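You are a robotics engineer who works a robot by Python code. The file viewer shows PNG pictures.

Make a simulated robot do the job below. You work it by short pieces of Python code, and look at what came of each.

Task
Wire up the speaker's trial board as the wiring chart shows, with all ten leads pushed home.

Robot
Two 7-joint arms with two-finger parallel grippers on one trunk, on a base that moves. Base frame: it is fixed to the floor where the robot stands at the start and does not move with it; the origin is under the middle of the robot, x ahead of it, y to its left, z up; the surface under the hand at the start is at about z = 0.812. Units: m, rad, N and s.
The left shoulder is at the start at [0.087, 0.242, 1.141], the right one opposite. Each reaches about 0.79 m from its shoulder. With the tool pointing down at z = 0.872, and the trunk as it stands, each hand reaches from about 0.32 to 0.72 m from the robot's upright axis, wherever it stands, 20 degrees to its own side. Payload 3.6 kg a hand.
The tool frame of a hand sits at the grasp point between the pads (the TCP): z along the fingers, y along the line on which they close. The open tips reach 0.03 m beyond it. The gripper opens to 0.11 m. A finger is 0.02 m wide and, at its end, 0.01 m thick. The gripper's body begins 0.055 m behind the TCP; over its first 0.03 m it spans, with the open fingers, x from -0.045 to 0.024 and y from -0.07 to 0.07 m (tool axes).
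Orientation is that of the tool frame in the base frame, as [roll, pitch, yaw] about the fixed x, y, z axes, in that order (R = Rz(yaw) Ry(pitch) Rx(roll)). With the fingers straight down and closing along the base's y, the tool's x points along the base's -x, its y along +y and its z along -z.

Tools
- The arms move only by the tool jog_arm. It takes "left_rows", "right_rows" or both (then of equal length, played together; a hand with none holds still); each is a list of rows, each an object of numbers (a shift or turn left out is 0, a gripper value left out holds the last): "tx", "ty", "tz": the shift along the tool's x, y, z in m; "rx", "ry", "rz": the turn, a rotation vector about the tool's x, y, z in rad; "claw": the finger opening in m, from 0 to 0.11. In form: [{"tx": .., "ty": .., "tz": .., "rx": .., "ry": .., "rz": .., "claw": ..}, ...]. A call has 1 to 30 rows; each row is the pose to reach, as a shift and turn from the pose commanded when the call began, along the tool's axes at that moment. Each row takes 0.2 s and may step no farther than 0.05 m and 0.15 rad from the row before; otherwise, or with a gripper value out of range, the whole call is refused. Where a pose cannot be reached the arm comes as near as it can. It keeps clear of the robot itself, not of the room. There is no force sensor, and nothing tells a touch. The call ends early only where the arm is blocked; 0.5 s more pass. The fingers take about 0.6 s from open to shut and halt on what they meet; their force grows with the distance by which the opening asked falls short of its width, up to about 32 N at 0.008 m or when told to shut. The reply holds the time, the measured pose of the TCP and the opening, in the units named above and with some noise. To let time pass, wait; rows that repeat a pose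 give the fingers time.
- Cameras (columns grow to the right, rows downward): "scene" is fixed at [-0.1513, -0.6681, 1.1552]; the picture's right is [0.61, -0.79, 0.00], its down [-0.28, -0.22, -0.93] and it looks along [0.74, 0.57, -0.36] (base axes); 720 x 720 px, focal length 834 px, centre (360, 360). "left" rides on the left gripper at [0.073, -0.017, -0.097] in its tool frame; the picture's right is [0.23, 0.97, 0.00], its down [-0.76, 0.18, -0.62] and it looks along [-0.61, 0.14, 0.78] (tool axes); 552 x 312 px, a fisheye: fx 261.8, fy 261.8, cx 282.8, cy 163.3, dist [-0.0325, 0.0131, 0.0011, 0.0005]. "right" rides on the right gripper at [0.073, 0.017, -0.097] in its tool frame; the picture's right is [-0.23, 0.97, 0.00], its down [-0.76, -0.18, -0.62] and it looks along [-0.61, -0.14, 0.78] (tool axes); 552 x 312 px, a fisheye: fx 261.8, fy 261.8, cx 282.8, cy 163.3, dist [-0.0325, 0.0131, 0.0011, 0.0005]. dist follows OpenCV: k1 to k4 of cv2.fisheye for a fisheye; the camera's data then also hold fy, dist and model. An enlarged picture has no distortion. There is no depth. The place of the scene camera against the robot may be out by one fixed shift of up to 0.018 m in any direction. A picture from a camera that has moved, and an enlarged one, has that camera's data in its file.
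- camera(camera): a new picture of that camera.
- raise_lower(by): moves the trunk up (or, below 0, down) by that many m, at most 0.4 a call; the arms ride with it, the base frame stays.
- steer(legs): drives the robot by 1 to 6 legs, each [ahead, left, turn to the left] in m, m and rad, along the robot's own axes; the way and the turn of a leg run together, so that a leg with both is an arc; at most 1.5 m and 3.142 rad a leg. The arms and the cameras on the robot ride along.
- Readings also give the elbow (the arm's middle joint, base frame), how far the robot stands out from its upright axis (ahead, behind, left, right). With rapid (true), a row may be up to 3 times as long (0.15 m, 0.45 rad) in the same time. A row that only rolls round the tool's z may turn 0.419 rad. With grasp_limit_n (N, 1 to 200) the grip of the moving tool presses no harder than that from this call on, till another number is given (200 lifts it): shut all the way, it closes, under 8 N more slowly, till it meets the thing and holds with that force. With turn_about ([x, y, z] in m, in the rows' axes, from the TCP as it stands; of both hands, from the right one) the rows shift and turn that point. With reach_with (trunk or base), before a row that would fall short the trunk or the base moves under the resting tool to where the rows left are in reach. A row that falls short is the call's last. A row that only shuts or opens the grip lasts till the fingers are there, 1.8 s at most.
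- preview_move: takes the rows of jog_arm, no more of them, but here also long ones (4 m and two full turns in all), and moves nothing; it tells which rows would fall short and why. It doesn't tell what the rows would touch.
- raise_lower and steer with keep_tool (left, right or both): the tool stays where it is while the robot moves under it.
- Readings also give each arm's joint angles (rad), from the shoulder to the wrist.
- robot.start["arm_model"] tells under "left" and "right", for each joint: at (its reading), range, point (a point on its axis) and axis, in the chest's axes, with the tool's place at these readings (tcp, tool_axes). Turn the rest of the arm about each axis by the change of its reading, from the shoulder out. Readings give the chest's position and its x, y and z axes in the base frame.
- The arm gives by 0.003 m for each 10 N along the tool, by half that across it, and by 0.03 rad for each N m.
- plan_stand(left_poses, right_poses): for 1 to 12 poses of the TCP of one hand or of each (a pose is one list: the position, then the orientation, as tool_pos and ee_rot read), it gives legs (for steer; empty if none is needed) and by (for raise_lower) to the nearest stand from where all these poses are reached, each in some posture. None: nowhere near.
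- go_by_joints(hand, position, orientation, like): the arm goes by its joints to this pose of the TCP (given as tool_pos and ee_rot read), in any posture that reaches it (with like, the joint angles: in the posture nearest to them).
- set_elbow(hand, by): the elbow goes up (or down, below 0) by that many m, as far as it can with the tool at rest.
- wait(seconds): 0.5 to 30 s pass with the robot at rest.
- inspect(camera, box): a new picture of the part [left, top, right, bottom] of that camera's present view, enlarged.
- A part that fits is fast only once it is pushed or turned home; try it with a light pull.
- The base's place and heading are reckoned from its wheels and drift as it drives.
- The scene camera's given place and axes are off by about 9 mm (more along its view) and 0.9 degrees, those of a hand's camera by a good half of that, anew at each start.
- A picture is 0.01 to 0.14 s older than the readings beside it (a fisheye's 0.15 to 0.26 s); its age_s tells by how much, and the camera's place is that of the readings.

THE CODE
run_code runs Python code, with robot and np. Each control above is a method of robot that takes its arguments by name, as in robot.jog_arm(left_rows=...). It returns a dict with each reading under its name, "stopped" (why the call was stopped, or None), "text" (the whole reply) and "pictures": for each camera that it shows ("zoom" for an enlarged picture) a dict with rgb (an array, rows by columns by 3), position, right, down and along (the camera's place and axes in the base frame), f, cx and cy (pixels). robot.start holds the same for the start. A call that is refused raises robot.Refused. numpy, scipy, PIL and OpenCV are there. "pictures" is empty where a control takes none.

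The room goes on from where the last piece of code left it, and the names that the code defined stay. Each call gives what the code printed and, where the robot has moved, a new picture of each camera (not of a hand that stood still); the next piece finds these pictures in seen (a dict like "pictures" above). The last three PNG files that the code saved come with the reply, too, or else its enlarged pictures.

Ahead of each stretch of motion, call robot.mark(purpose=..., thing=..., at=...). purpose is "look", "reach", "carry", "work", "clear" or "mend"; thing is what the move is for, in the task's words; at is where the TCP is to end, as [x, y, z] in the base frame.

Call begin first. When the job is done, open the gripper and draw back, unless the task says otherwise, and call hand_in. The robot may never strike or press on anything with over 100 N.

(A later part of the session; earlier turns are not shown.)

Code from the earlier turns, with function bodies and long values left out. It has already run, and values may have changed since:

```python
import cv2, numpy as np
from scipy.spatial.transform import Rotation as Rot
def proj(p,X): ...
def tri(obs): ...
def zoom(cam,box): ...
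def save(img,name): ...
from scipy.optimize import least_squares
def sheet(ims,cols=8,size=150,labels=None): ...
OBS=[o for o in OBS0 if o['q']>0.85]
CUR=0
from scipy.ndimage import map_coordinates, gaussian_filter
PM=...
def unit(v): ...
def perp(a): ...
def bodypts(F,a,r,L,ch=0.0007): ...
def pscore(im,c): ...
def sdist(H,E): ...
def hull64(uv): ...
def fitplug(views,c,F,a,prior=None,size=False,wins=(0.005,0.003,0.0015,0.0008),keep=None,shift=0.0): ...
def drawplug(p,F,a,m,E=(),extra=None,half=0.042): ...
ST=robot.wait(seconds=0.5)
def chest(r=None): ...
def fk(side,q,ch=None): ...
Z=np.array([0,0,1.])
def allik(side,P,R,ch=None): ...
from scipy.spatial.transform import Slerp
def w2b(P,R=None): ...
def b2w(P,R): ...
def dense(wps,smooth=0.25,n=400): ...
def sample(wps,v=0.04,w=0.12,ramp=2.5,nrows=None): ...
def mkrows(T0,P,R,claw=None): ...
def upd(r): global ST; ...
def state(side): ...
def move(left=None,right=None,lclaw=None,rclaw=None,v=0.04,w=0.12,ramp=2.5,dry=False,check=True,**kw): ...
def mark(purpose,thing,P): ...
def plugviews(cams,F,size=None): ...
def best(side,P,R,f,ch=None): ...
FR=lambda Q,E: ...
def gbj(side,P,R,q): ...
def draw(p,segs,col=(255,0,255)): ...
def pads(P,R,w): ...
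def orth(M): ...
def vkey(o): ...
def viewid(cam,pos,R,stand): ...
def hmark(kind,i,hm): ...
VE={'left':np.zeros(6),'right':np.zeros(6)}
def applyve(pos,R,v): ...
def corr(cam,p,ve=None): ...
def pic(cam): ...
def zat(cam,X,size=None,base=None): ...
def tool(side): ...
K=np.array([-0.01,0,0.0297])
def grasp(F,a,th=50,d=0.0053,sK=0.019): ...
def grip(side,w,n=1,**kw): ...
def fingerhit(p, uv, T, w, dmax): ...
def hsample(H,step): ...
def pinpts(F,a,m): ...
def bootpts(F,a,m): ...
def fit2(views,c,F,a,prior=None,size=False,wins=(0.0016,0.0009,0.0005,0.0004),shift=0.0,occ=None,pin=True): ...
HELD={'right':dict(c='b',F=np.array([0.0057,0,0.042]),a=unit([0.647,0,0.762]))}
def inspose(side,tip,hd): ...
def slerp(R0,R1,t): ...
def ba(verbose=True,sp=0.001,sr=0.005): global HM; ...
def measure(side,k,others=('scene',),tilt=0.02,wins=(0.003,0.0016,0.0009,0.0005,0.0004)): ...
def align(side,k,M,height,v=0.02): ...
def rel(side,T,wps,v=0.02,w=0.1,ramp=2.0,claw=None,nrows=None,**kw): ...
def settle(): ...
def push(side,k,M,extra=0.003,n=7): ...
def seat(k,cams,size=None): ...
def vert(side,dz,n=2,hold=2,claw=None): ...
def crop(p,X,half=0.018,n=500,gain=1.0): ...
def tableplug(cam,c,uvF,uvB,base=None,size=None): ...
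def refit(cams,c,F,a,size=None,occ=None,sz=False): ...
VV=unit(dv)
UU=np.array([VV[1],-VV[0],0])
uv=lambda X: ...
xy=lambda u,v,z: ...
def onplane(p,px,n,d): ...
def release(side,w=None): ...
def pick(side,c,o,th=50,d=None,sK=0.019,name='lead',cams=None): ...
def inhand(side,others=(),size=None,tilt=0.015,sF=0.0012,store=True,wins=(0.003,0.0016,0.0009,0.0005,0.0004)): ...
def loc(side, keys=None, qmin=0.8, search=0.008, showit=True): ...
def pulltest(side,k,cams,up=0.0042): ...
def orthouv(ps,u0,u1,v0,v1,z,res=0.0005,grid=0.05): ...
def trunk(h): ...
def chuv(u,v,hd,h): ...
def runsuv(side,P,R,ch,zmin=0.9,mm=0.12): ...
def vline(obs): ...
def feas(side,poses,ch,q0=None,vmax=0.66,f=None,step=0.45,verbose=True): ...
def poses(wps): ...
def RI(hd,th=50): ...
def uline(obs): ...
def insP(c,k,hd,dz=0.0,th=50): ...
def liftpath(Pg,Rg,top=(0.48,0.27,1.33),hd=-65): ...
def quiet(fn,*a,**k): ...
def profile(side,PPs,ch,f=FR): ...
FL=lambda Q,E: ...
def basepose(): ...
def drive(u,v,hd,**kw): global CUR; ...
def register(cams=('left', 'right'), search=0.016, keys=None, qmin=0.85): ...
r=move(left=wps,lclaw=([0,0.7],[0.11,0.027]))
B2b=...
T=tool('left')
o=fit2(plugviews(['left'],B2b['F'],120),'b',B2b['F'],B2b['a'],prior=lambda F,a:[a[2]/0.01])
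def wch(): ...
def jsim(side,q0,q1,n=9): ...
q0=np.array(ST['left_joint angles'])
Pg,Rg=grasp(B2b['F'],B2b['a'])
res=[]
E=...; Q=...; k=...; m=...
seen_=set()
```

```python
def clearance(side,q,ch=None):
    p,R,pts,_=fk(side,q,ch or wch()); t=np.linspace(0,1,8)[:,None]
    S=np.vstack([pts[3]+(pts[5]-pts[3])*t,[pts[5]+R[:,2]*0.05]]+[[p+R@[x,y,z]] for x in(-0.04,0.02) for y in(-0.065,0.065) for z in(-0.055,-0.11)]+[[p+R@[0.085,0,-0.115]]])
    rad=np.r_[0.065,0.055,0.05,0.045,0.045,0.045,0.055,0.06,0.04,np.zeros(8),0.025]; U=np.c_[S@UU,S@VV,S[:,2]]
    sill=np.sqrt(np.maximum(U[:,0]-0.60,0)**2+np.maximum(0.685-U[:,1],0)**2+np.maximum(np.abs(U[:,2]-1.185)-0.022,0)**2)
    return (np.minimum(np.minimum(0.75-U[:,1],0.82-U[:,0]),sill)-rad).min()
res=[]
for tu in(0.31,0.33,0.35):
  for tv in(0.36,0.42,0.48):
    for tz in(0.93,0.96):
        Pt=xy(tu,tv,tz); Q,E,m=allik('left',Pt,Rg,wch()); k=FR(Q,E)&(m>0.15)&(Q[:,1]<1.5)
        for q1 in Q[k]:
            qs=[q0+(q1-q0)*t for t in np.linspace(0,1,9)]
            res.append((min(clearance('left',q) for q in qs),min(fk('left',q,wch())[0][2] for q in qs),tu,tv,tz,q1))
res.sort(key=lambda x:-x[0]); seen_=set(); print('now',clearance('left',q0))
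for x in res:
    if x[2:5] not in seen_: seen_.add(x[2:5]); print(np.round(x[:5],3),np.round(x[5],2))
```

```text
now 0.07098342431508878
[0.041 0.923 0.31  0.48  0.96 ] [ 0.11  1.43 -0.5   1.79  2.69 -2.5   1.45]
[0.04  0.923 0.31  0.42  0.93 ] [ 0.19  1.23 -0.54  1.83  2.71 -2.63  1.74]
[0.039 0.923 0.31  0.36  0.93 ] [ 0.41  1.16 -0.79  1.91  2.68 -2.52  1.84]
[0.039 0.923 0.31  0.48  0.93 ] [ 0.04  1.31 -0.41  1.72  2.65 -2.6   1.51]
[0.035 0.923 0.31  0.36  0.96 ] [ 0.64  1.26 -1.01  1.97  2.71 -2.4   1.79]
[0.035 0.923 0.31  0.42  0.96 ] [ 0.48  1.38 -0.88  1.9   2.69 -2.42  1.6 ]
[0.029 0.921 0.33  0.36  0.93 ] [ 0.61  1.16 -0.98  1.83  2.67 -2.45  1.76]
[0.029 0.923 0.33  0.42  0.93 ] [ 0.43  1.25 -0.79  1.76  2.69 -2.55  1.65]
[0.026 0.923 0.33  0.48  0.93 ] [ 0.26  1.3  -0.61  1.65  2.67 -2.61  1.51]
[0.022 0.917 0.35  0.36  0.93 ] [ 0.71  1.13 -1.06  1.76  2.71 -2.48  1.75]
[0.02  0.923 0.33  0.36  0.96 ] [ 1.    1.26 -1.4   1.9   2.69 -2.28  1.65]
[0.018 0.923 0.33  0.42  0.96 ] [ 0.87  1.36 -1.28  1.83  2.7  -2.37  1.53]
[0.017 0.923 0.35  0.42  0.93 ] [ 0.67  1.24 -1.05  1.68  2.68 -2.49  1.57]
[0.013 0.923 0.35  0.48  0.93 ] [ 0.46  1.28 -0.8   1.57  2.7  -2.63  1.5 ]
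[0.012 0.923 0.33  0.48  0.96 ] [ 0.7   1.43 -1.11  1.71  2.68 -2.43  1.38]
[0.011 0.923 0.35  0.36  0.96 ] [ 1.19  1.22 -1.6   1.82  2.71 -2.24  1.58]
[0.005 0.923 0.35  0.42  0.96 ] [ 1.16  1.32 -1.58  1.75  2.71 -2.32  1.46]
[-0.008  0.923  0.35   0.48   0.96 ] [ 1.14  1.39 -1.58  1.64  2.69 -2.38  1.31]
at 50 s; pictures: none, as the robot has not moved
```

```python
x=[x for x in res if x[2:5]==(0.31,0.48,0.93)][0]
mark('mend','left arm posture for the blue speaker lead',xy(0.31,0.48,0.93))
r=gbj('left',xy(0.31,0.48,0.93),Rg,x[5])
def short(r):
    for l in r['text'].split('\n'):
        if 'out of reach' in l or 'short' in l: print('!!',l); return True
    return False
T=tool('left'); Pp,Rp=sample([T,(Pg+[0,0,0.06],Rg),(Pg,Rg)]); print(robot.preview_move(left_rows=mkrows(T,Pp,Rp))['text'])
```

```text
left P [0.4026 0.4073 0.93  ] z [-0.7491  0.1559 -0.6438] grip 0.0274 q [0.082, 1.351, -0.48, 1.735, 2.613, -2.506, 1.44] elb [0.329, 0.5136, 1.1804]
every row is in reach
at 53 s; pictures: scene, left
```

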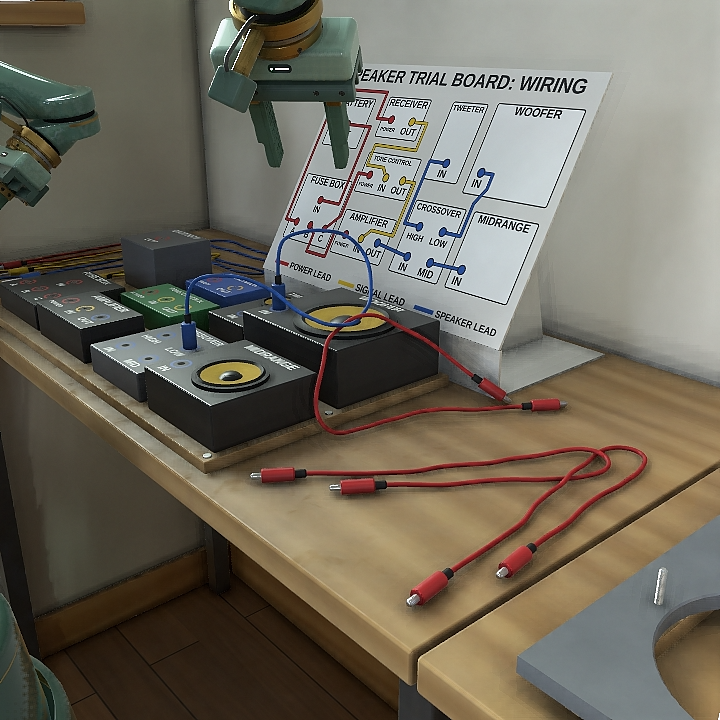

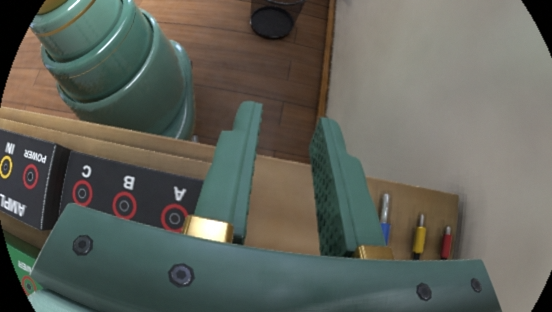

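```python
_upd=upd
def upd(r):
    global ST
    if 'chest position' in r: ST=r
    if r.get('stopped'): print('STOPPED:',r['stopped'])
    short(r); return r
mark('reach','blue speaker lead on the left',Pg)
r=move(left=[(Pg+[-0.005,-0.015,0.075],Rg),(Pg+[0,0,0.04],Rg)])
settle(); print(clearance('left',np.array(ST['left_joint angles']))); o=loc('left'); OBS.extend(o)
B2b=refit(['left'],'b',B2b['F'],B2b['a'],size=120); T=tool('left'); print(uv(B2b['F'])); save(B2b['vis'][0],'fit.png')
```

```text
left P [0.4781 0.5196 0.8677] z [-0.7506  0.1567 -0.6419] grip 0.0274 q [0.529, 1.119, -0.806, 0.901, 2.276, -2.522, 0.824] elb [0.3743, 0.4627, 1.1285]
   err mm [-0.5748  0.0133 -0.8966] rot mrad [-1.6574  1.4872 -0.3411]
0.07985010763166411
loc ['FA'] [-0.6  0.6 -0.4  0.9 -0.1 -1.5] res [0.01]
b [0.4446 0.5276 0.8071] [-0.9779  0.2088 -0.0078] yaw 167.9 ['154/0.04']
[0.3276 0.6072 0.8071]
at 55 s; pictures: scene, left, rings.png, fit.png
```

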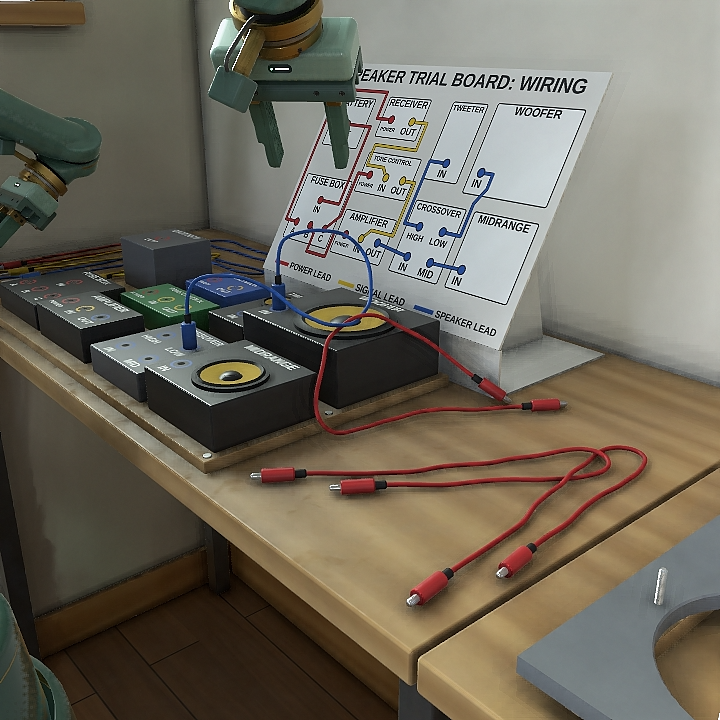

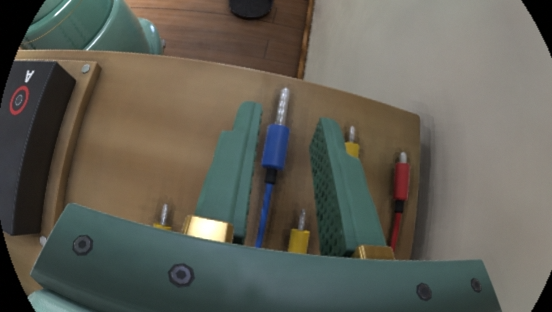

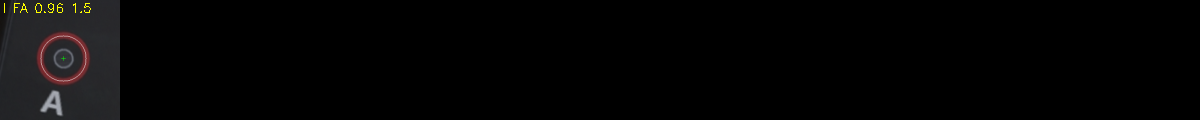

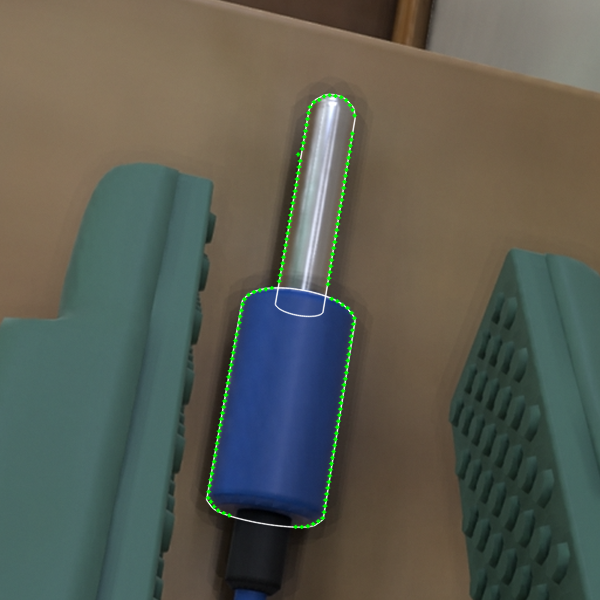

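```python
o=pick('left','b',B2b,name='blue speaker lead on the left'); state('left')
P0,R0=tool('left'); g=uv(P0)
wps=[(P0+[0,0,0.1],slerp(R0,RI(0),0.1)),(xy(0.41,0.56,1.11),slerp(R0,RI(-15),0.5)),(xy(0.46,0.47,1.26),slerp(R0,RI(-35),0.85)),(xy(0.47,0.31,1.33),RI(-65))]
move(left=wps,dry=True); feas('left',poses([(P0,R0)]+wps),wch(),q0=np.array(ST['left_joint angles']))
```

```text
left grip 0.0135
in tool [0.0061 0.     0.0407] [ 0.6336 -0.      0.7736] was [0.0064 0.     0.0407] [0.6428 0.     0.766 ] ['87/0.02'] []
left P [0.4792 0.5208 0.8279] z [-0.7534  0.1612 -0.6375] grip 0.0135 q [0.571, 0.97, -0.773, 0.658, 2.035, -2.41, 0.628] elb [0.3846, 0.4317, 1.0998]
rows 21 PREVIEW: every row is in reach
  margin 0.14
     [ 0.69  0.99 -1.08  0.61  2.15 -2.28  0.54] [0.29 0.5  1.11]
     [ 0.81  1.61 -1.13  1.51  2.38 -2.09  0.73] [0.21 0.58 1.26]
     [ 1.04  1.89 -0.95  1.85  2.44 -1.91  0.61] [0.14 0.59 1.32]
     [ 1.23  1.84 -0.72  1.94  2.58 -1.86  0.47] [0.14 0.59 1.31]
     [ 1.3   1.46 -0.45  1.97  2.72 -2.02  0.52] [0.24 0.57 1.27]
     [ 1.72  1.41 -0.87  1.96  2.73 -1.92  0.4 ] [0.26 0.57 1.29]
at 57 s; pictures: scene, left, fit.png
```

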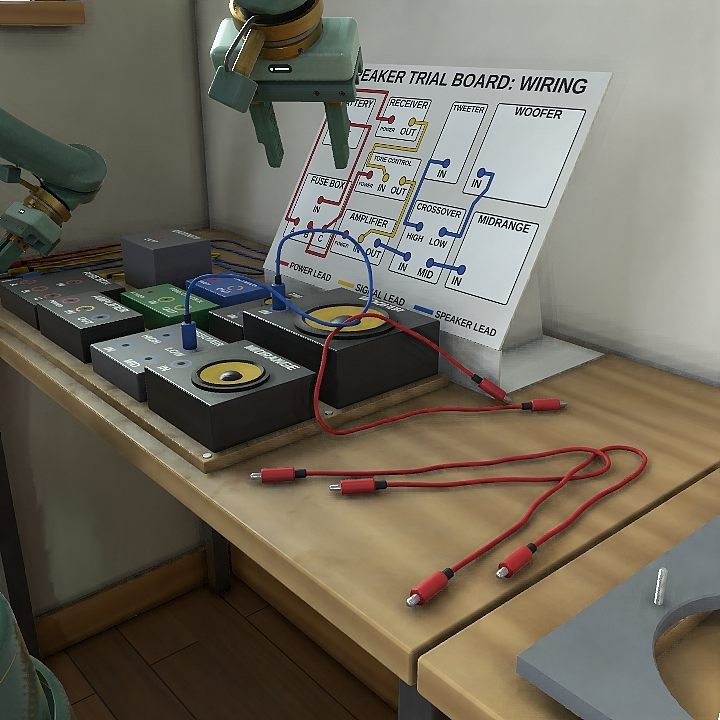

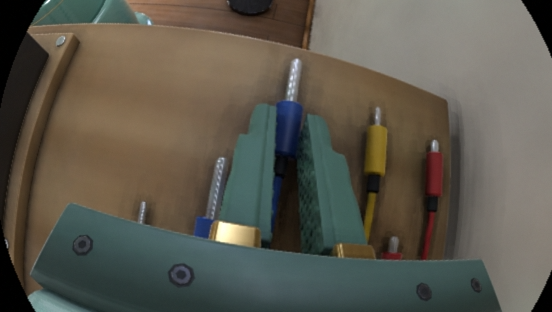

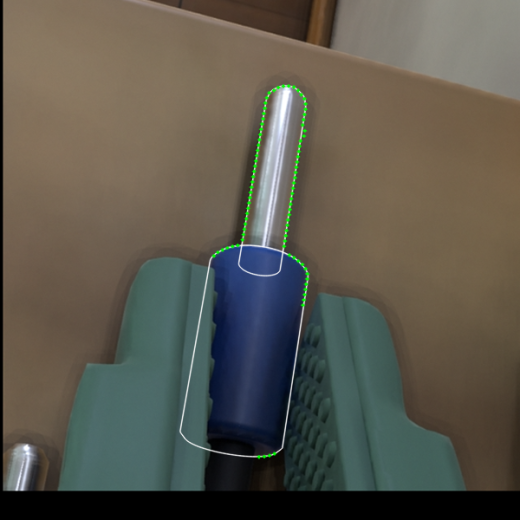

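```python
def sample(wps,v=0.04,w=0.12,ramp=2.5,nrows=None):
    Pd,Rd=dense(wps); ds=np.maximum(np.linalg.norm(np.diff(Pd,axis=0),axis=1)/v,(Rd[1:]*Rd[:-1].inv()).magnitude()/w)+1e-9; c=np.r_[0,np.cumsum(ds)]
    ri,ro=(ramp,ramp) if np.ndim(ramp)==0 else ramp; rm=(ri+ro)/2
    N=nrows or int(np.ceil(c[-1]+min(rm,max(c[-1],1)))); t=np.linspace(0,N,N*20+1); k=min(1,N/(ri+ro))
    sp=np.minimum(1,np.minimum(t/(ri*k),(N-t)/(ro*k))); sp=0.5-0.5*np.cos(np.pi*sp); u=np.r_[0,np.cumsum((sp[1:]+sp[:-1])/2)]; u=(u/u[-1]*c[-1])[20::20]
    P=np.stack([np.interp(u,c,Pd[:,i]) for i in range(3)],1); return P,Slerp(c,Rd)(np.clip(u,0,c[-1])).as_matrix()
HELD['left']['a']=unit([0.638,0,0.77]); VE['left']*=0
mark('carry','blue speaker lead',wps[-1][0])
r=move(left=wps,v=0.033,w=0.11,ramp=(2.5,9)); print(uv(b2w(ST['left_elbow'],np.eye(3))[0]))
ims=[zoom('scene',[150,0,450,300])['rgb']]
for i in range(3):
    settle(); ims.append(zoom('scene',[150,0,450,300])['rgb'])
save(sheet(ims,4,390),'swing.png')
```

```text
left P [0.5201 0.2087 1.3301] z [ 0.1473 -0.6299 -0.7626] grip 0.0134 q [0.323, 1.883, 0.283, 1.972, 2.827, -1.508, -0.017] elb [0.305, 0.521, 1.368]
   err mm [-3.2912  1.1664  0.0927] rot mrad [-5.0886 -2.0043 -2.0444]
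[0.1862 0.5728 1.368 ]
at 68 s; pictures: scene, left, swing.png
```

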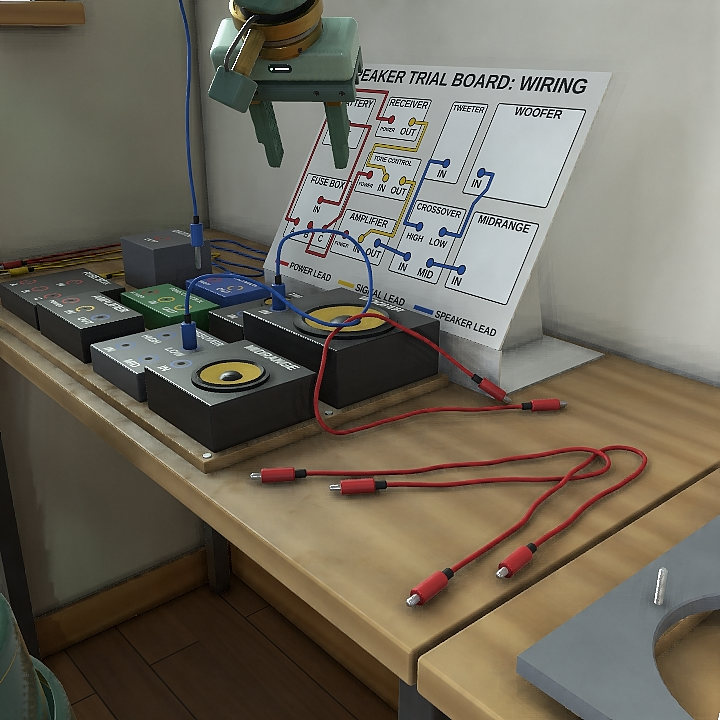

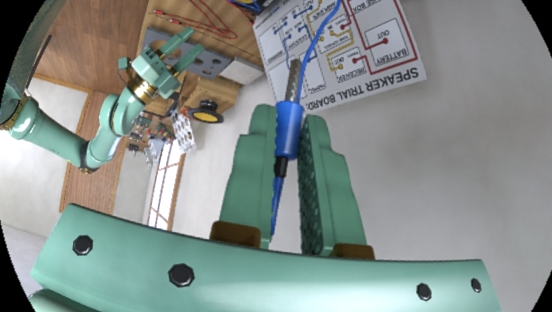

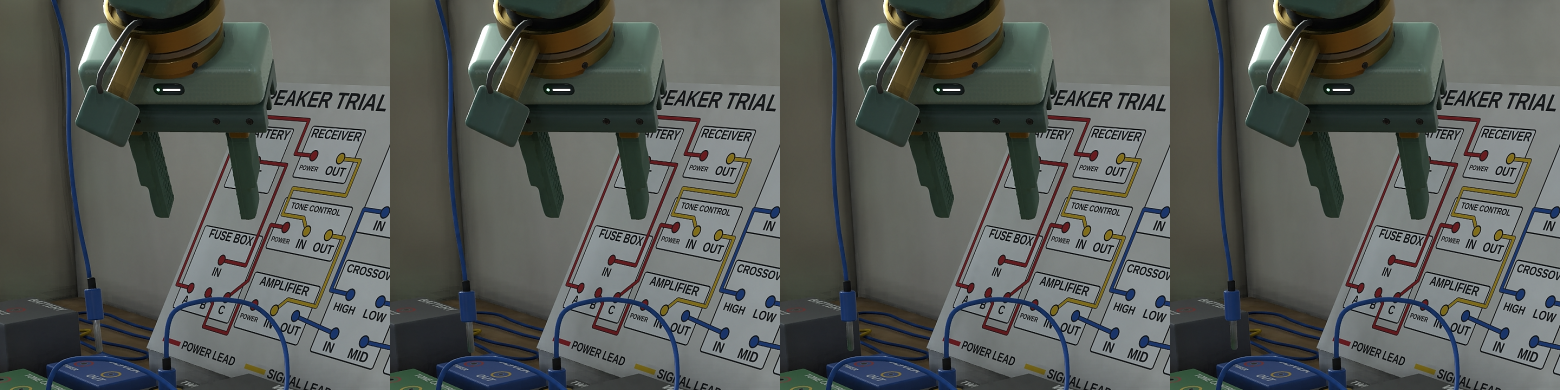

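```python
def blobs(p,c,X,rad,minw=3):
    c0=proj(p,X); ppm=(np.linalg.norm(proj(p,X+[0,0,0.01])-c0)+np.linalg.norm(proj(p,X+0.01*p['right'])-c0))/0.02
    m=(pscore(p['rgb'],c)>0.45).astype(np.uint8); k=max(2,int(round(0.008*ppm))); m=cv2.morphologyEx(m,cv2.MORPH_OPEN,cv2.getStructuringElement(cv2.MORPH_ELLIPSE,(k,k)))
    n,lab,st,ce=cv2.connectedComponentsWithStats(m); out=[(np.linalg.norm(ce[i]+0.5-c0),ce[i]+0.5,st[i,4]/ppm**2*1e6) for i in range(1,n) if np.linalg.norm(ce[i]+0.5-c0)<rad*ppm]
    return sorted(out,key=lambda x:x[0])
X0=xy(0.48,0.25,0.92); log=[]
for i in range(14):
    r=robot.camera(camera='scene'); p=corr('scene',r['pictures']['scene']); b=blobs(p,'b',onplane(p,(197,235),UU,0.48),0.05)
    r2=robot.camera(camera='right'); q=corr('right',dict(r2['pictures']['right'],stand=CUR))
    print(r['taken'],r2['taken'],p['age_s'],[(np.round(x[1],1),int(x[2])) for x in b[:2]]); log.append(q)
print(r['text']); save(sheet([q['rgb'][:312,240:552] for q in log[:8]],4,312),'swing.png')
```

```text
0.082 [(array([196.1, 235.5]), 296)]
  0.082 [(array([196.1, 235.5]), 295)]
  0.082 [(array([196.1, 235.5]), 295)]
  0.082 [(array([196.1, 235.5]), 295)]
  0.082 [(array([196.1, 235.5]), 295)]
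  0.082 [(array([196.1, 235.5]), 293)]
  0.082 [(array([196.1, 235.5]), 296)]
  0.082 [(array([196.1, 235.5]), 295)]
  0.082 [(array([196.1, 235.5]), 295)]
  0.082 [(array([196.1, 235.5]), 296)]
  0.082 [(array([196.1, 235.4]), 299)]
  0.082 [(array([196.1, 235.5]), 295)]
  0.082 [(array([196.1, 235.5]), 293)]
  0.082 [(array([196.1, 235.5]), 295)]
taken
at 69 s; pictures: swing.png
```

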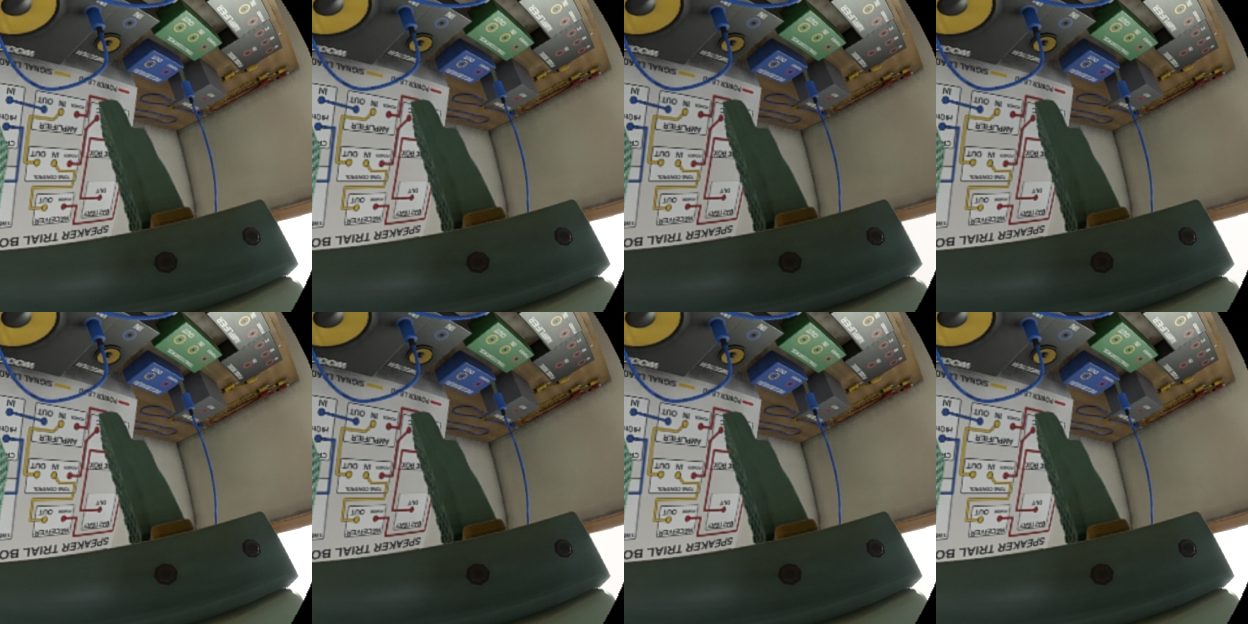

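```python
def hangplug(cams,c,F,a=-Z,size=None,occ=None):
    vw=plugviews(cams,F-0.005*np.array(a),size); sh=0.002
    pr=lambda F2,a2:(a2-unit(a))/0.3
    o=fitplug(vw,c,F,a,prior=pr,wins=(0.008,0.005,0.003,0.002),shift=sh); o=fit2(vw,c,o['F'],o['a'],prior=pr,shift=[0.002]*(len(vw)-1)+[0],occ=occ)
    print(np.round(uv(o['F']),4),np.round(uv(o['a']),3),o['info'],np.round(o['sh'].ravel()*1000,1)); return o
Xc,res_=tri([(p,(196.1,235.5)),(log[-1],(240+187,92))]); print(uv(Xc),res_)
tr=[]
for i in range(12):
    r=settle(); p=pic('scene'); b=blobs(p,'b',Xc,0.05); tr.append((r['t'],)+tuple(b[0][1])); 
print(np.round(tr,1))
o=hangplug(['scene','right'],'b',Xc-[0,0,0.014]); save(sheet(o['vis'],2,500),'fit.png')
```

```text
[0.5153 0.2582 0.9117] [0.0005 0.0005]
[[ 69.1 196.2 235.8]
 [ 69.6 195.6 235.4]
 [ 70.1 195.1 235.7]
 [ 70.6 195.1 235.7]
 [ 71.1 195.2 235.7]
 [ 71.6 195.1 235.6]
 [ 72.1 195.2 235.7]
 [ 72.6 195.1 235.7]
 [ 73.1 195.2 235.8]
 [ 73.7 195.2 235.8]
 [ 74.2 195.1 235.4]
 [ 74.7 195.2 235.7]]
[0.5061 0.2494 0.9007] [-0.033  0.013 -0.999] ['161/0.06', '155/0.12'] [-0.7  0.8 -1.8  0.   0.   0. ]
at 75 s; pictures: scene, fit.png
```

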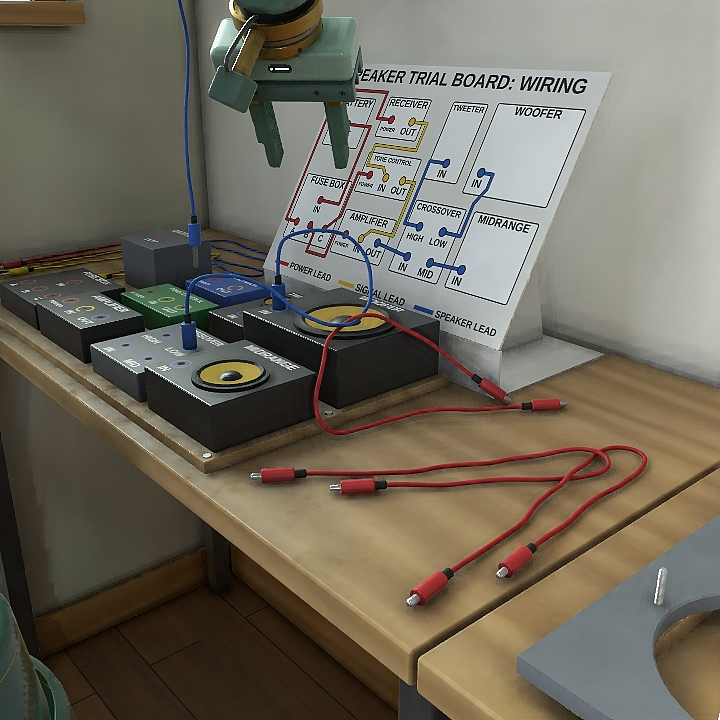

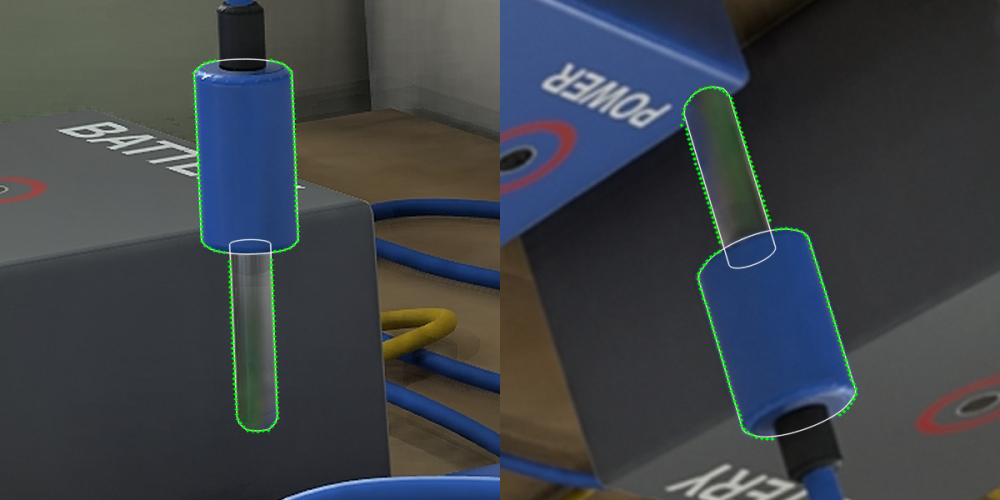

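```python
def catchpose(F,a,hd,th=55,d=0.008,sK=0.0175):
    R=RI(hd,th); ax=np.cross(-Z,a); R=Rot.from_rotvec(unit(ax+1e-12)*np.arcsin(np.linalg.norm(ax))).as_matrix()@R; t=np.deg2rad(th)
    at=np.array([np.cos(t),0,np.sin(t)]); up=np.array([np.sin(t),0,-np.cos(t)]); Ft=K+sK*at+d*up
    return F-R@Ft,R,Ft,at
HP=o; Pc,Rc,Ft,at=catchpose(HP['F'],HP['a'],0); hvec=unit(Rc[:,2]*[1,1,0]); P0,R0=tool('right')
wps=[(xy(0.43,0.15,1.05),slerp(R0,Rc,0.7)),(Pc-0.045*hvec+[0,0,0.01],Rc),(Pc-0.03*hvec,Rc)]
feas('right',poses([(P0,R0)]+wps+[(Pc,Rc),(xy(0.47,0.13,0.96),RI(-15,55)),insP('b','TW',-15,th=55)]),wch(),q0=np.array(ST['right_joint angles']))
mark('reach','hanging plug of the blue speaker lead',Pc); VE['right']*=0
r=move(right=wps,rclaw=([0,1],[0.05,0.034]))
if r: settle(); o=loc('right'); OBS.extend(o); HP=hangplug(['scene','right'],'b',HP['F'],HP['a'],size=125,occ=[(tool('right'),0.035)]); save(sheet(HP['vis'],2,500),'fit.png')
```

```text
no posture at 11 [0.4393 0.2102 0.9869]
rows 12 PREVIEW: right hand would fall short: row 9, 10, 11, 12 (row 9: joint 2 at its end (1 is at the shoulder); short by 0.004 m and 0.0 rad; no clear posture reaches the last pose from here; it does with the base 0.071 m ahead and 0.071 to the left; it does with the tool turned by [0.436, -0.105, 0.279] rad about the base axes; with reach_with the robot looks for a place from which the rows are in reach)
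at 75 s; pictures: scene
```

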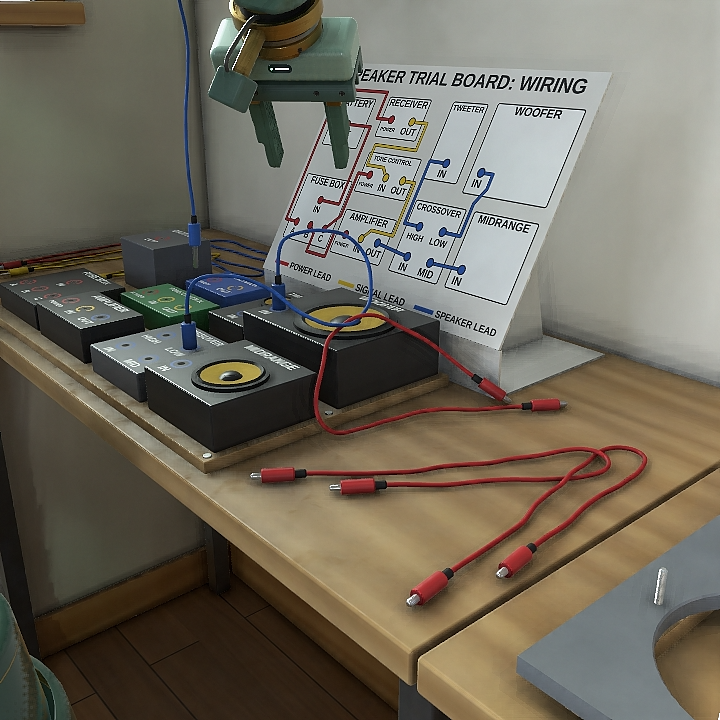

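```python
def bm(side,P,R,ch=None,f=FL):
    Q,E,m=allik(side,P,R,ch or wch())
    if not len(Q): return 0
    k=f(Q,E)&(E[:,2]>0.95); return round(m[k].max(),2) if k.any() else 0
for hd in(-20,-10,0,10,20,30,40,50,60):
    print(hd,'catch',bm('right',*catchpose(HP['F'],HP['a'],hd)[:2]),'TW',bm('right',*insP('b','TW',hd,th=55)),bm('right',*insP('b','TW',hd,0.04,th=55)),'XH right',bm('right',*insP('b','XH',hd,0.02,th=55)))
for hd in(0,-15,-30,-45,-60,-75,-90): print(hd,'left XH',bm('left',*insP('b','XH',hd,0.0)),bm('left',*insP('b','XH',hd,0.04)),'left TW',bm('left',*insP('b','TW',hd,0.0)),bm('left',*insP('b','TW',hd,0.04)))
```

```text
-20 catch 0 TW 0.1 0.11 XH right 0.16
-10 catch 0 TW 0.18 0.19 XH right 0.23
0 catch 0 TW 0.25 0.26 XH right 0.3
10 catch 0 TW 0.32 0.33 XH right 0.37
20 catch 0 TW 0.39 0.39 XH right 0.43
30 catch 0 TW 0.44 0.45 XH right 0.5
40 catch 0.03 TW 0.48 0.49 XH right 0.55
50 catch 0.06 TW 0.51 0.53 XH right 0.59
60 catch 0.08 TW 0.52 0.54 XH right 0.62
0 left XH 0.25 0.14 left TW 0.45 0.34
-15 left XH 0.19 0.07 left TW 0.39 0.29
-30 left XH 0.16 0.04 left TW 0.39 0.29
-45 left XH 0.18 0.06 left TW 0.43 0.33
-60 left XH 0.23 0.11 left TW 0.51 0.41
-75 left XH 0.31 0.2 left TW 0.62 0.52
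-90 left XH 0.41 0.31 left TW 0.76 0.66
at 75 s; pictures: none, as the robot has not moved
```

```python
TL=tool('left')
for st in[(0.04,0.06,5),(0.04,0.06,15),(0.02,0.06,15),(0.02,0.06,25)]:
    ch=chuv(*st,0.12); print(st,'catch',[bm('right',*catchpose(HP['F'],HP['a'],hd)[:2],ch) for hd in(10,25,40)],'TW',[bm('right',*insP('b','TW',hd,th=55),ch) for hd in(-15,0)],'XH',[bm('left',*insP('b','XH',hd,0.04),ch) for hd in(-30,-45,-60)],'top',bm('left',*TL,ch))
    feas('left',poses([TL,(xy(0.47,0.33,1.08),RI(-60)),(xy(0.42,0.19,0.96),RI(-50)),insP('b','XH',-45)]),ch,f=FL)
```

```text
(0.04, 0.06, 5) catch [np.float64(0.2), np.float64(0.31), np.float64(0.4)] TW [np.float64(0.45), np.float64(0.56)] XH [np.float64(0.22), np.float64(0.24), np.float64(0.3)] top 0.26
  margin 0.24
     [ 1.65  0.94 -0.82  1.79  2.6  -1.97  0.42] [0.25 0.56 1.28]
     [ 1.32  1.13 -0.88  2.01  2.28 -1.56  0.14] [0.2  0.59 1.23]
     [ 0.99  1.14 -1.01  2.15  1.76 -1.15  0.11] [0.18 0.59 1.18]
     [ 0.45  0.72 -0.81  2.25  1.11 -1.38  0.5 ] [0.16 0.5  1.04]
     [ 0.11  0.44 -0.78  2.17  0.69 -1.36  0.44] [0.09 0.42 0.97]
(0.04, 0.06, 15) catch [np.float64(0.41), np.float64(0.51), np.float64(0.61)] TW [np.float64(0.53), np.float64(0.67)] XH [np.float64(0.34), np.float64(0.37), np.float64(0.44)] top 0.32
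  margin 0.30
     [ 1.59  0.6  -0.72  1.62  2.54 -2.12  0.45] [0.25 0.53 1.27]
     [ 1.19  0.68 -0.65  1.84  2.23 -1.93  0.28] [0.21 0.55 1.17]
     [ 0.77  0.63 -0.6   1.98  1.79 -1.72  0.16] [0.16 0.52 1.07]
     [ 0.4   0.36 -0.68  2.1   1.2  -1.65  0.28] [0.11 0.43 0.99]
     [ 0.19  0.28 -0.83  2.04  0.77 -1.42  0.28] [0.06 0.38 0.96]
(0.02, 0.06, 15) catch [np.float64(0.41), np.float64(0.52), np.float64(0.61)] TW [np.float64(0.57), np.float64(0.72)] XH [np.float64(0.4), np.float64(0.43), np.float64(0.51)] top 0.35
  margin 0.33
     [ 1.58  0.53 -0.69  1.53  2.52 -2.19  0.44] [0.24 0.52 1.26]
     [ 1.2   0.61 -0.63  1.75  2.21 -1.98  0.26] [0.2  0.53 1.17]
     [ 0.79  0.56 -0.59  1.9   1.78 -1.76  0.14] [0.16 0.5  1.07]
     [ 0.45  0.34 -0.68  2.03  1.21 -1.64  0.26] [0.11 0.42 0.99]
     [ 0.3   0.3  -0.89  1.98  0.8  -1.37  0.33] [0.07 0.4  0.97]
(0.02, 0.06, 25) catch [np.float64(0.63), np.float64(0.74), np.float64(0.74)] TW [np.float64(0.54), np.float64(0.57)] XH [np.float64(0.52), np.float64(0.57), np.float64(0.66)] top 0.41
  margin 0.40
     [ 1.59  0.22 -0.63  1.31  2.45 -2.31  0.39] [0.22 0.48 1.27]
     [ 1.25  0.32 -0.64  1.54  2.17 -2.09  0.2 ] [0.19 0.49 1.17]
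     [ 0.91  0.34 -0.71  1.7   1.77 -1.79  0.05] [0.14 0.48 1.07]
     [ 0.71  0.3  -0.99  1.86  1.26 -1.45  0.24] [0.11 0.44 1.02]
     [ 0.55  0.26 -1.17  1.85  0.88 -1.26  0.37] [0.08 0.41 0.99]
at 75 s; pictures: none, as the robot has not moved
```

```python
mark('reach','hanging plug of the blue speaker lead',Pc)
r=drive(0.02,0.06,15,keep_tool='left'); settle(); state('left'); state('right'); o=register(['right'],qmin=0.8)
```

```text
leg [-0.0153  0.0114] 0.4398205945922742 now [0.0211 0.0599 0.    ] 15.848461642197861
left P [0.5158 0.215  1.3301] z [ 0.1556 -0.6277 -0.7628] grip 0.0134 q [-0.792, 2.416, 1.251, 1.552, 2.878, -1.379, -0.274] elb [0.263, 0.4997, 1.4138]
right P [0.4595 0.0335 1.0699] z [ 0.3462  0.4654 -0.8146] grip 0.0501 q [1.881, 0.653, -1.946, 2.238, 1.309, -0.986, 1.215] elb [0.3749, -0.3346, 1.3087]
stand [0.0026 0.0009 0.006 ] rings 8 cost 0.5 {'right': array([ 0. ,  0. , -0.5, -0. ,  1.2, -0.1])}
at 80 s; pictures: scene, right, left, rings.png
```

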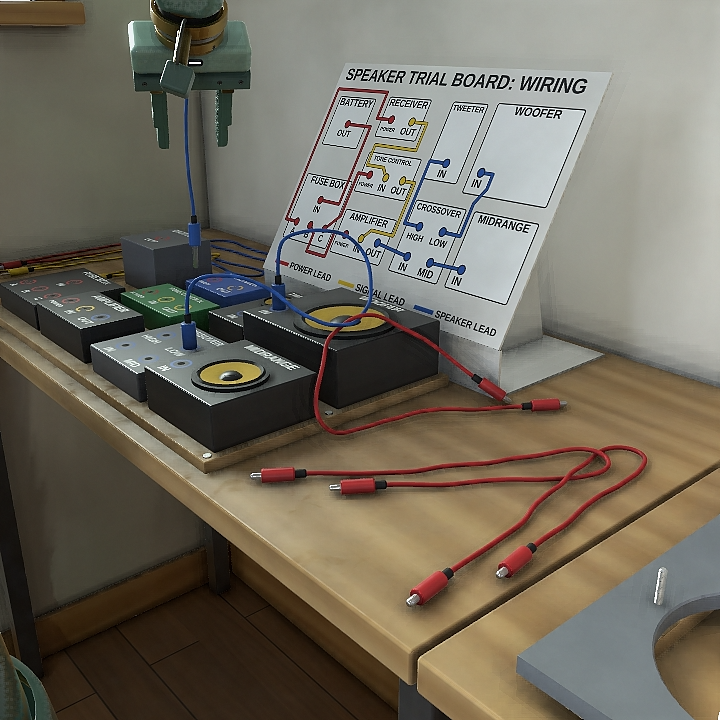

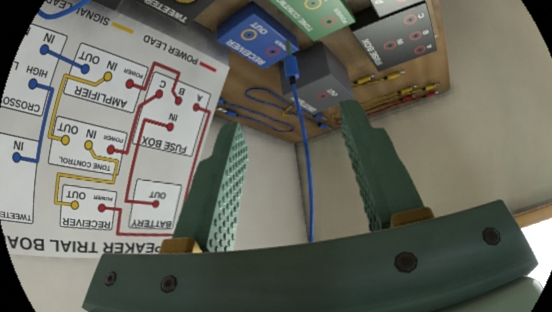

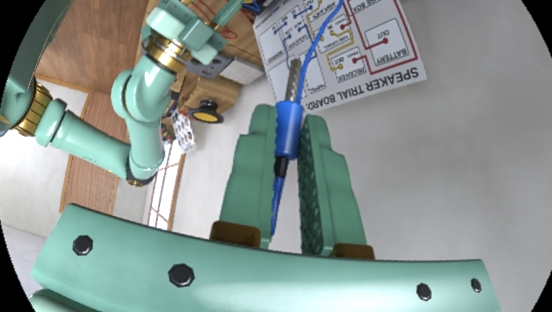

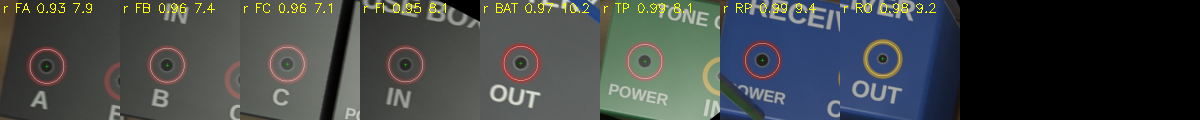

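```python
OBS.extend(o)
HP=hangplug(['scene','right'],'b',HP['F'],HP['a'])
Pc,Rc,Ft,at=catchpose(HP['F'],HP['a'],12); hvec=unit(Rc[:,2]*[1,1,0]); P0,R0=tool('right')
wps=[(Pc-0.055*hvec+[0,0,0.035],slerp(R0,Rc,0.85)),(Pc-0.03*hvec,Rc)]
mark('reach','hanging plug of the blue speaker lead',Pc)
r=move(right=wps,rclaw=([0,1],[0.05,0.032]))
if r: settle(); o=loc('right'); OBS.extend(o); HP=hangplug(['scene','right'],'b',HP['F'],HP['a'],size=125,occ=[(tool('right'),0.033)]); save(sheet(HP['vis'],2,500),'fit.png')
```

```text
[0.5039 0.2433 0.9039] [-0.024  0.028 -0.999] ['161/0.07', '142/0.06'] [-1.5 -1.7  0.5  0.   0.   0. ]
right P [0.4946 0.1316 0.941 ] z [ 0.5568  0.0292 -0.8301] grip 0.0325 q [1.555, -0.01, -1.99, 1.639, 1.278, -1.557, 2.429] elb [0.4138, -0.1365, 1.2166]
   err mm [-1.7773 -0.9637  0.7221] rot mrad [ 0.6846  2.5906 -1.146 ]
loc ['BAT', 'TO', 'RP', 'RO', 'TW'] [ 0.9  1.  -1.6 -0.1  0.3  1.2] res [0.02 0.03 0.01 0.02 0.02]
[0.5057 0.2436 0.9029] [-0.032  0.014 -0.999] ['125/0.07', '151/0.06'] [ 0.2 -2.  -0.4  0.   0.   0. ]
at 83 s; pictures: scene, right, rings.png, fit.png
```

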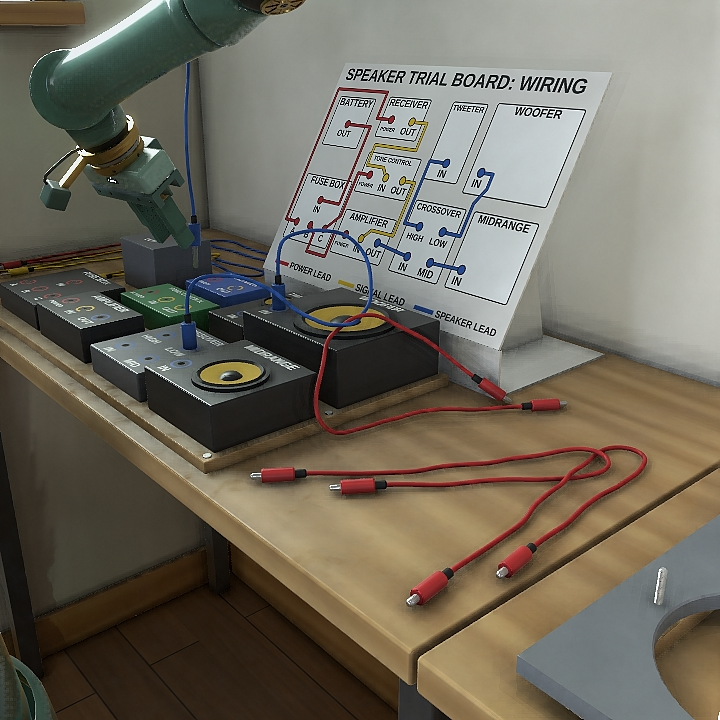

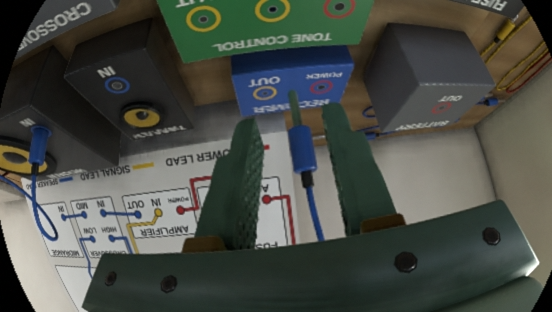

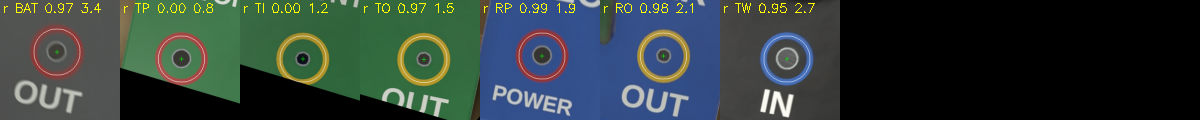

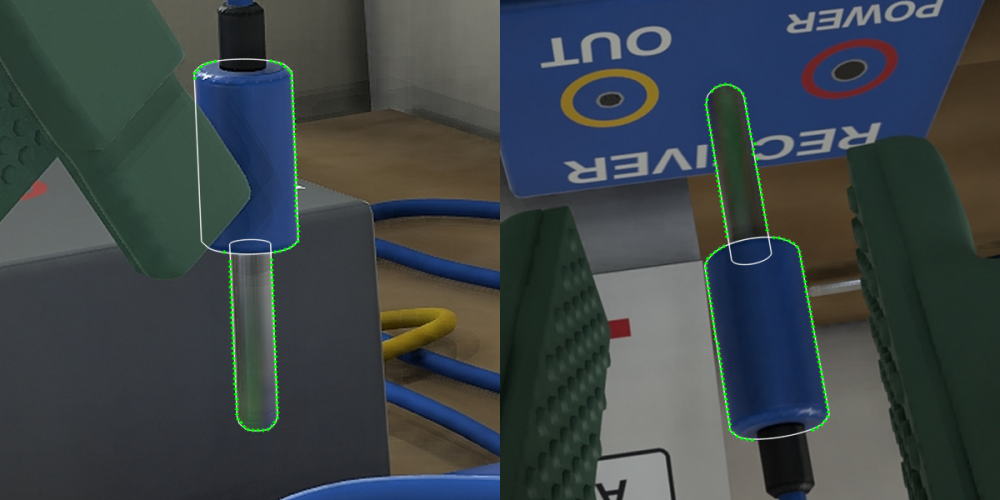

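```python
def fit2(views,c,F,a,prior=None,size=False,wins=(0.0016,0.0009,0.0005,0.0004),shift=0.0,occ=None,pin=True,dil=0.00015):
    m=dict(PM[c]); F=np.array(F,float); a=unit(a); nv=len(views); sh=np.zeros((nv,3)); shift=np.broadcast_to(shift,(nv,)).astype(float); dl=np.zeros(nv)
    IM=[gaussian_filter((p['rgb'].astype(np.float32)+4)**0.75/3.3,(0.7,0.7,0)) for p in views]
    def vs(p,d): q=dict(p); q['position']=p['position']+d; return q
    for win in wins:
        ED=[]
        for i,(p0,im) in enumerate(zip(views,IM)):
            p=vs(p0,sh[i]); Hb=hull64(proj(p,bodypts(F,a,m['r'],m['L']))); Hp=hull64(proj(p,pinpts(F,a,m))); Ht=hull64(proj(p,bootpts(F,a,m))); ppm=p['f']/((F-p['position'])@p['along']); ed=[]
            for part,H,others in((0,Hb,(Hp,Ht)),(1,Hp,(Hb,))):
                Pt,N=hsample(H,(0.0005 if part and c!='b' else 0.0008)*ppm); k=np.ones(len(Pt),bool)&(pin or part==0)
                for O in others: k&=sdist(O,Pt)>(0.0004+(win if part else 0))*ppm
                for T,w in(occ or []): k&=~fingerhit(p0,Pt+N*0.0003*ppm,T,w,np.linalg.norm(F-a*m['L']/2-p['position'])+0.012)
                Pt,N=Pt[k],N[k]; w=max(win*ppm,2.5); t=np.arange(-w-2,w+2.01,0.5); Q=Pt[:,None,:]+t[None,:,None]*N[:,None,:]
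                v=np.stack([map_coordinates(im[...,ch],[Q[...,1]-0.5,Q[...,0]-0.5],order=1,mode='constant',cval=np.nan) for ch in range(3)],-1)
                dv=v[:,:-6]-v[:,6:]; mu=dv.mean(-1,keepdims=True); g=np.nan_to_num(np.sqrt((((dv-mu)*2.5)**2).sum(-1)+mu[...,0]**2),nan=0); E=[]
                for kk in range(len(Pt)):
                    gg=g[kk]; pk=[j for j in range(1,len(gg)-1) if gg[j]>gg[j-1] and gg[j]>=gg[j+1] and gg[j]>max(0.5,(0.35 if part else 0.7)*gg.max())]
                    if not pk: continue
                    j=pk[-1] if part else max(pk,key=lambda j:gg[j]); dj=0.5*(gg[j-1]-gg[j+1])/(gg[j-1]-2*gg[j]+gg[j+1]-1e-9); E.append(Pt[kk]+(t[j+3]+0.5*dj)*N[kk])
                ed.append(np.array(E).reshape(-1,2))
            ED.append((ed,ppm))
        e1,e2=perp(a)
        def un(x):
            m2=dict(m)
            if size:
                for j,kk in enumerate(('r','L','pr','pl')): m2[kk]=m[kk]+x[5+j]*1e-3
            return F+x[:3]*1e-3,unit(a+(x[3]*e1+x[4]*e2)*0.03),m2,sh+x[9:9+3*nv].reshape(-1,3)*1e-3*(shift>0)[:,None],dl+x[9+3*nv:]*1e-3
        def errs(x):
            F2,a2,m2,s2,d2=un(x); B=(bodypts(F2,a2,m2['r'],m2['L']),pinpts(F2,a2,m2))
            return [np.concatenate([sdist(hull64(proj(vs(p,s2[i]),B[j])),ED[i][0][j])/ED[i][1]-d2[i] if len(ED[i][0][j]) else np.zeros(0) for j in(0,1)]) for i,p in enumerate(views)]
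        def f(x):
            F2,a2,m2,s2,d2=un(x); e=np.concatenate(errs(x))/max(win/5,0.00012)
            res=[np.sign(e)*np.sqrt(np.log1p(e*e))*0.45,x*0.02,(s2/np.where(shift>0,shift,1)[:,None]).ravel(),d2/(1e-5 if size else dil)]
            if prior: res.append(np.atleast_1d(prior(F2,a2)))
            return np.concatenate(res)
        sol=least_squares(f,np.zeros(9+4*nv),max_nfev=15); E_=errs(sol.x); F,a,m,sh,dl=un(sol.x)
    vis=[drawplug(vs(p,sh[i]),F,a,m,np.vstack(ED[i][0]),half=(m['L']+m['pl'])*0.68) for i,p in enumerate(views)]
    return dict(F=F,a=a,m=m,vis=vis,sh=sh,info=['%d/%.2f/%.2f'%(len(e),np.median(np.abs(e))*1000 if len(e) else 9,d*1000) for e,d in zip(E_,dl)])
def hangplug(cams,c,F,a=-Z,size=None,occ=None,sh=0.0003,coarse=True):
    vw=plugviews(cams,F-0.005*np.array(a),size); pr=lambda F2,a2:(a2-unit(a))/0.3; o=dict(F=F,a=a)
    if coarse: o=fitplug(vw,c,F,a,prior=pr,wins=(0.008,0.005,0.003,0.002),shift=0.001)
    o=fit2(vw,c,o['F'],o['a'],prior=pr,shift=[sh]*(len(vw)-1)+[0],occ=occ)
    print(np.round(uv(o['F']),4),np.round(uv(o['a']),3),o['info'],np.round(o['sh'].ravel()*1000,1)); save(sheet(o['vis'],len(vw),500),'fit.png'); return o
def catch(side,c,HP,hd,th=55,name='lead',d=0.008):
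    T=tool(side); Pc,Rc,Ft,at=catchpose(HP['F'],HP['a'],hd,th,d); mark('reach','hanging plug of the '+name,Pc)
    P,R=sample([T,(Pc,Rc)],0.015,0.1,2.0); P=np.vstack([P,P[-1]]); R=np.concatenate([R,R[-1:]])
    r=upd(robot.jog_arm(**{side+'_rows':mkrows(T,P,R)})); grip(side,0.0); HELD[side]=dict(c=c,F=Ft,a=at,name=name)
HP=hangplug(['scene','right'],'b',HP['F'],HP['a'],size=125,occ=[(tool('right'),0.033)],coarse=False)
catch('right','b',HP,12,name='blue speaker lead'); settle(); o=loc('right',showit=False)
o=inhand('right',['scene'],tilt=0.04,sF=0.003)
```

```text
[0.5042 0.2434 0.9036] [-0.029  0.015 -0.999] ['125/0.05/0.04', '151/0.06/-0.07'] [ 0.1 -0.2 -0.2  0.   0.   0. ]
right grip 0.0135
loc ['BAT', 'RP', 'RO', 'TW'] [ 0.2 -0.  -0.7  1.5 -1.4  1.4] res [0.02 0.03 0.02 0.02]
in tool [ 0.0072 -0.0002  0.0413] [ 0.5748 -0.0015  0.8183] was [0.0066 0.     0.0394] [0.5736 0.     0.8192] ['80/0.02/-0.00', '97/0.03/0.06'] [ 0.5 -0.8 -0.7]
at 86 s; pictures: scene, right, fit.png
```

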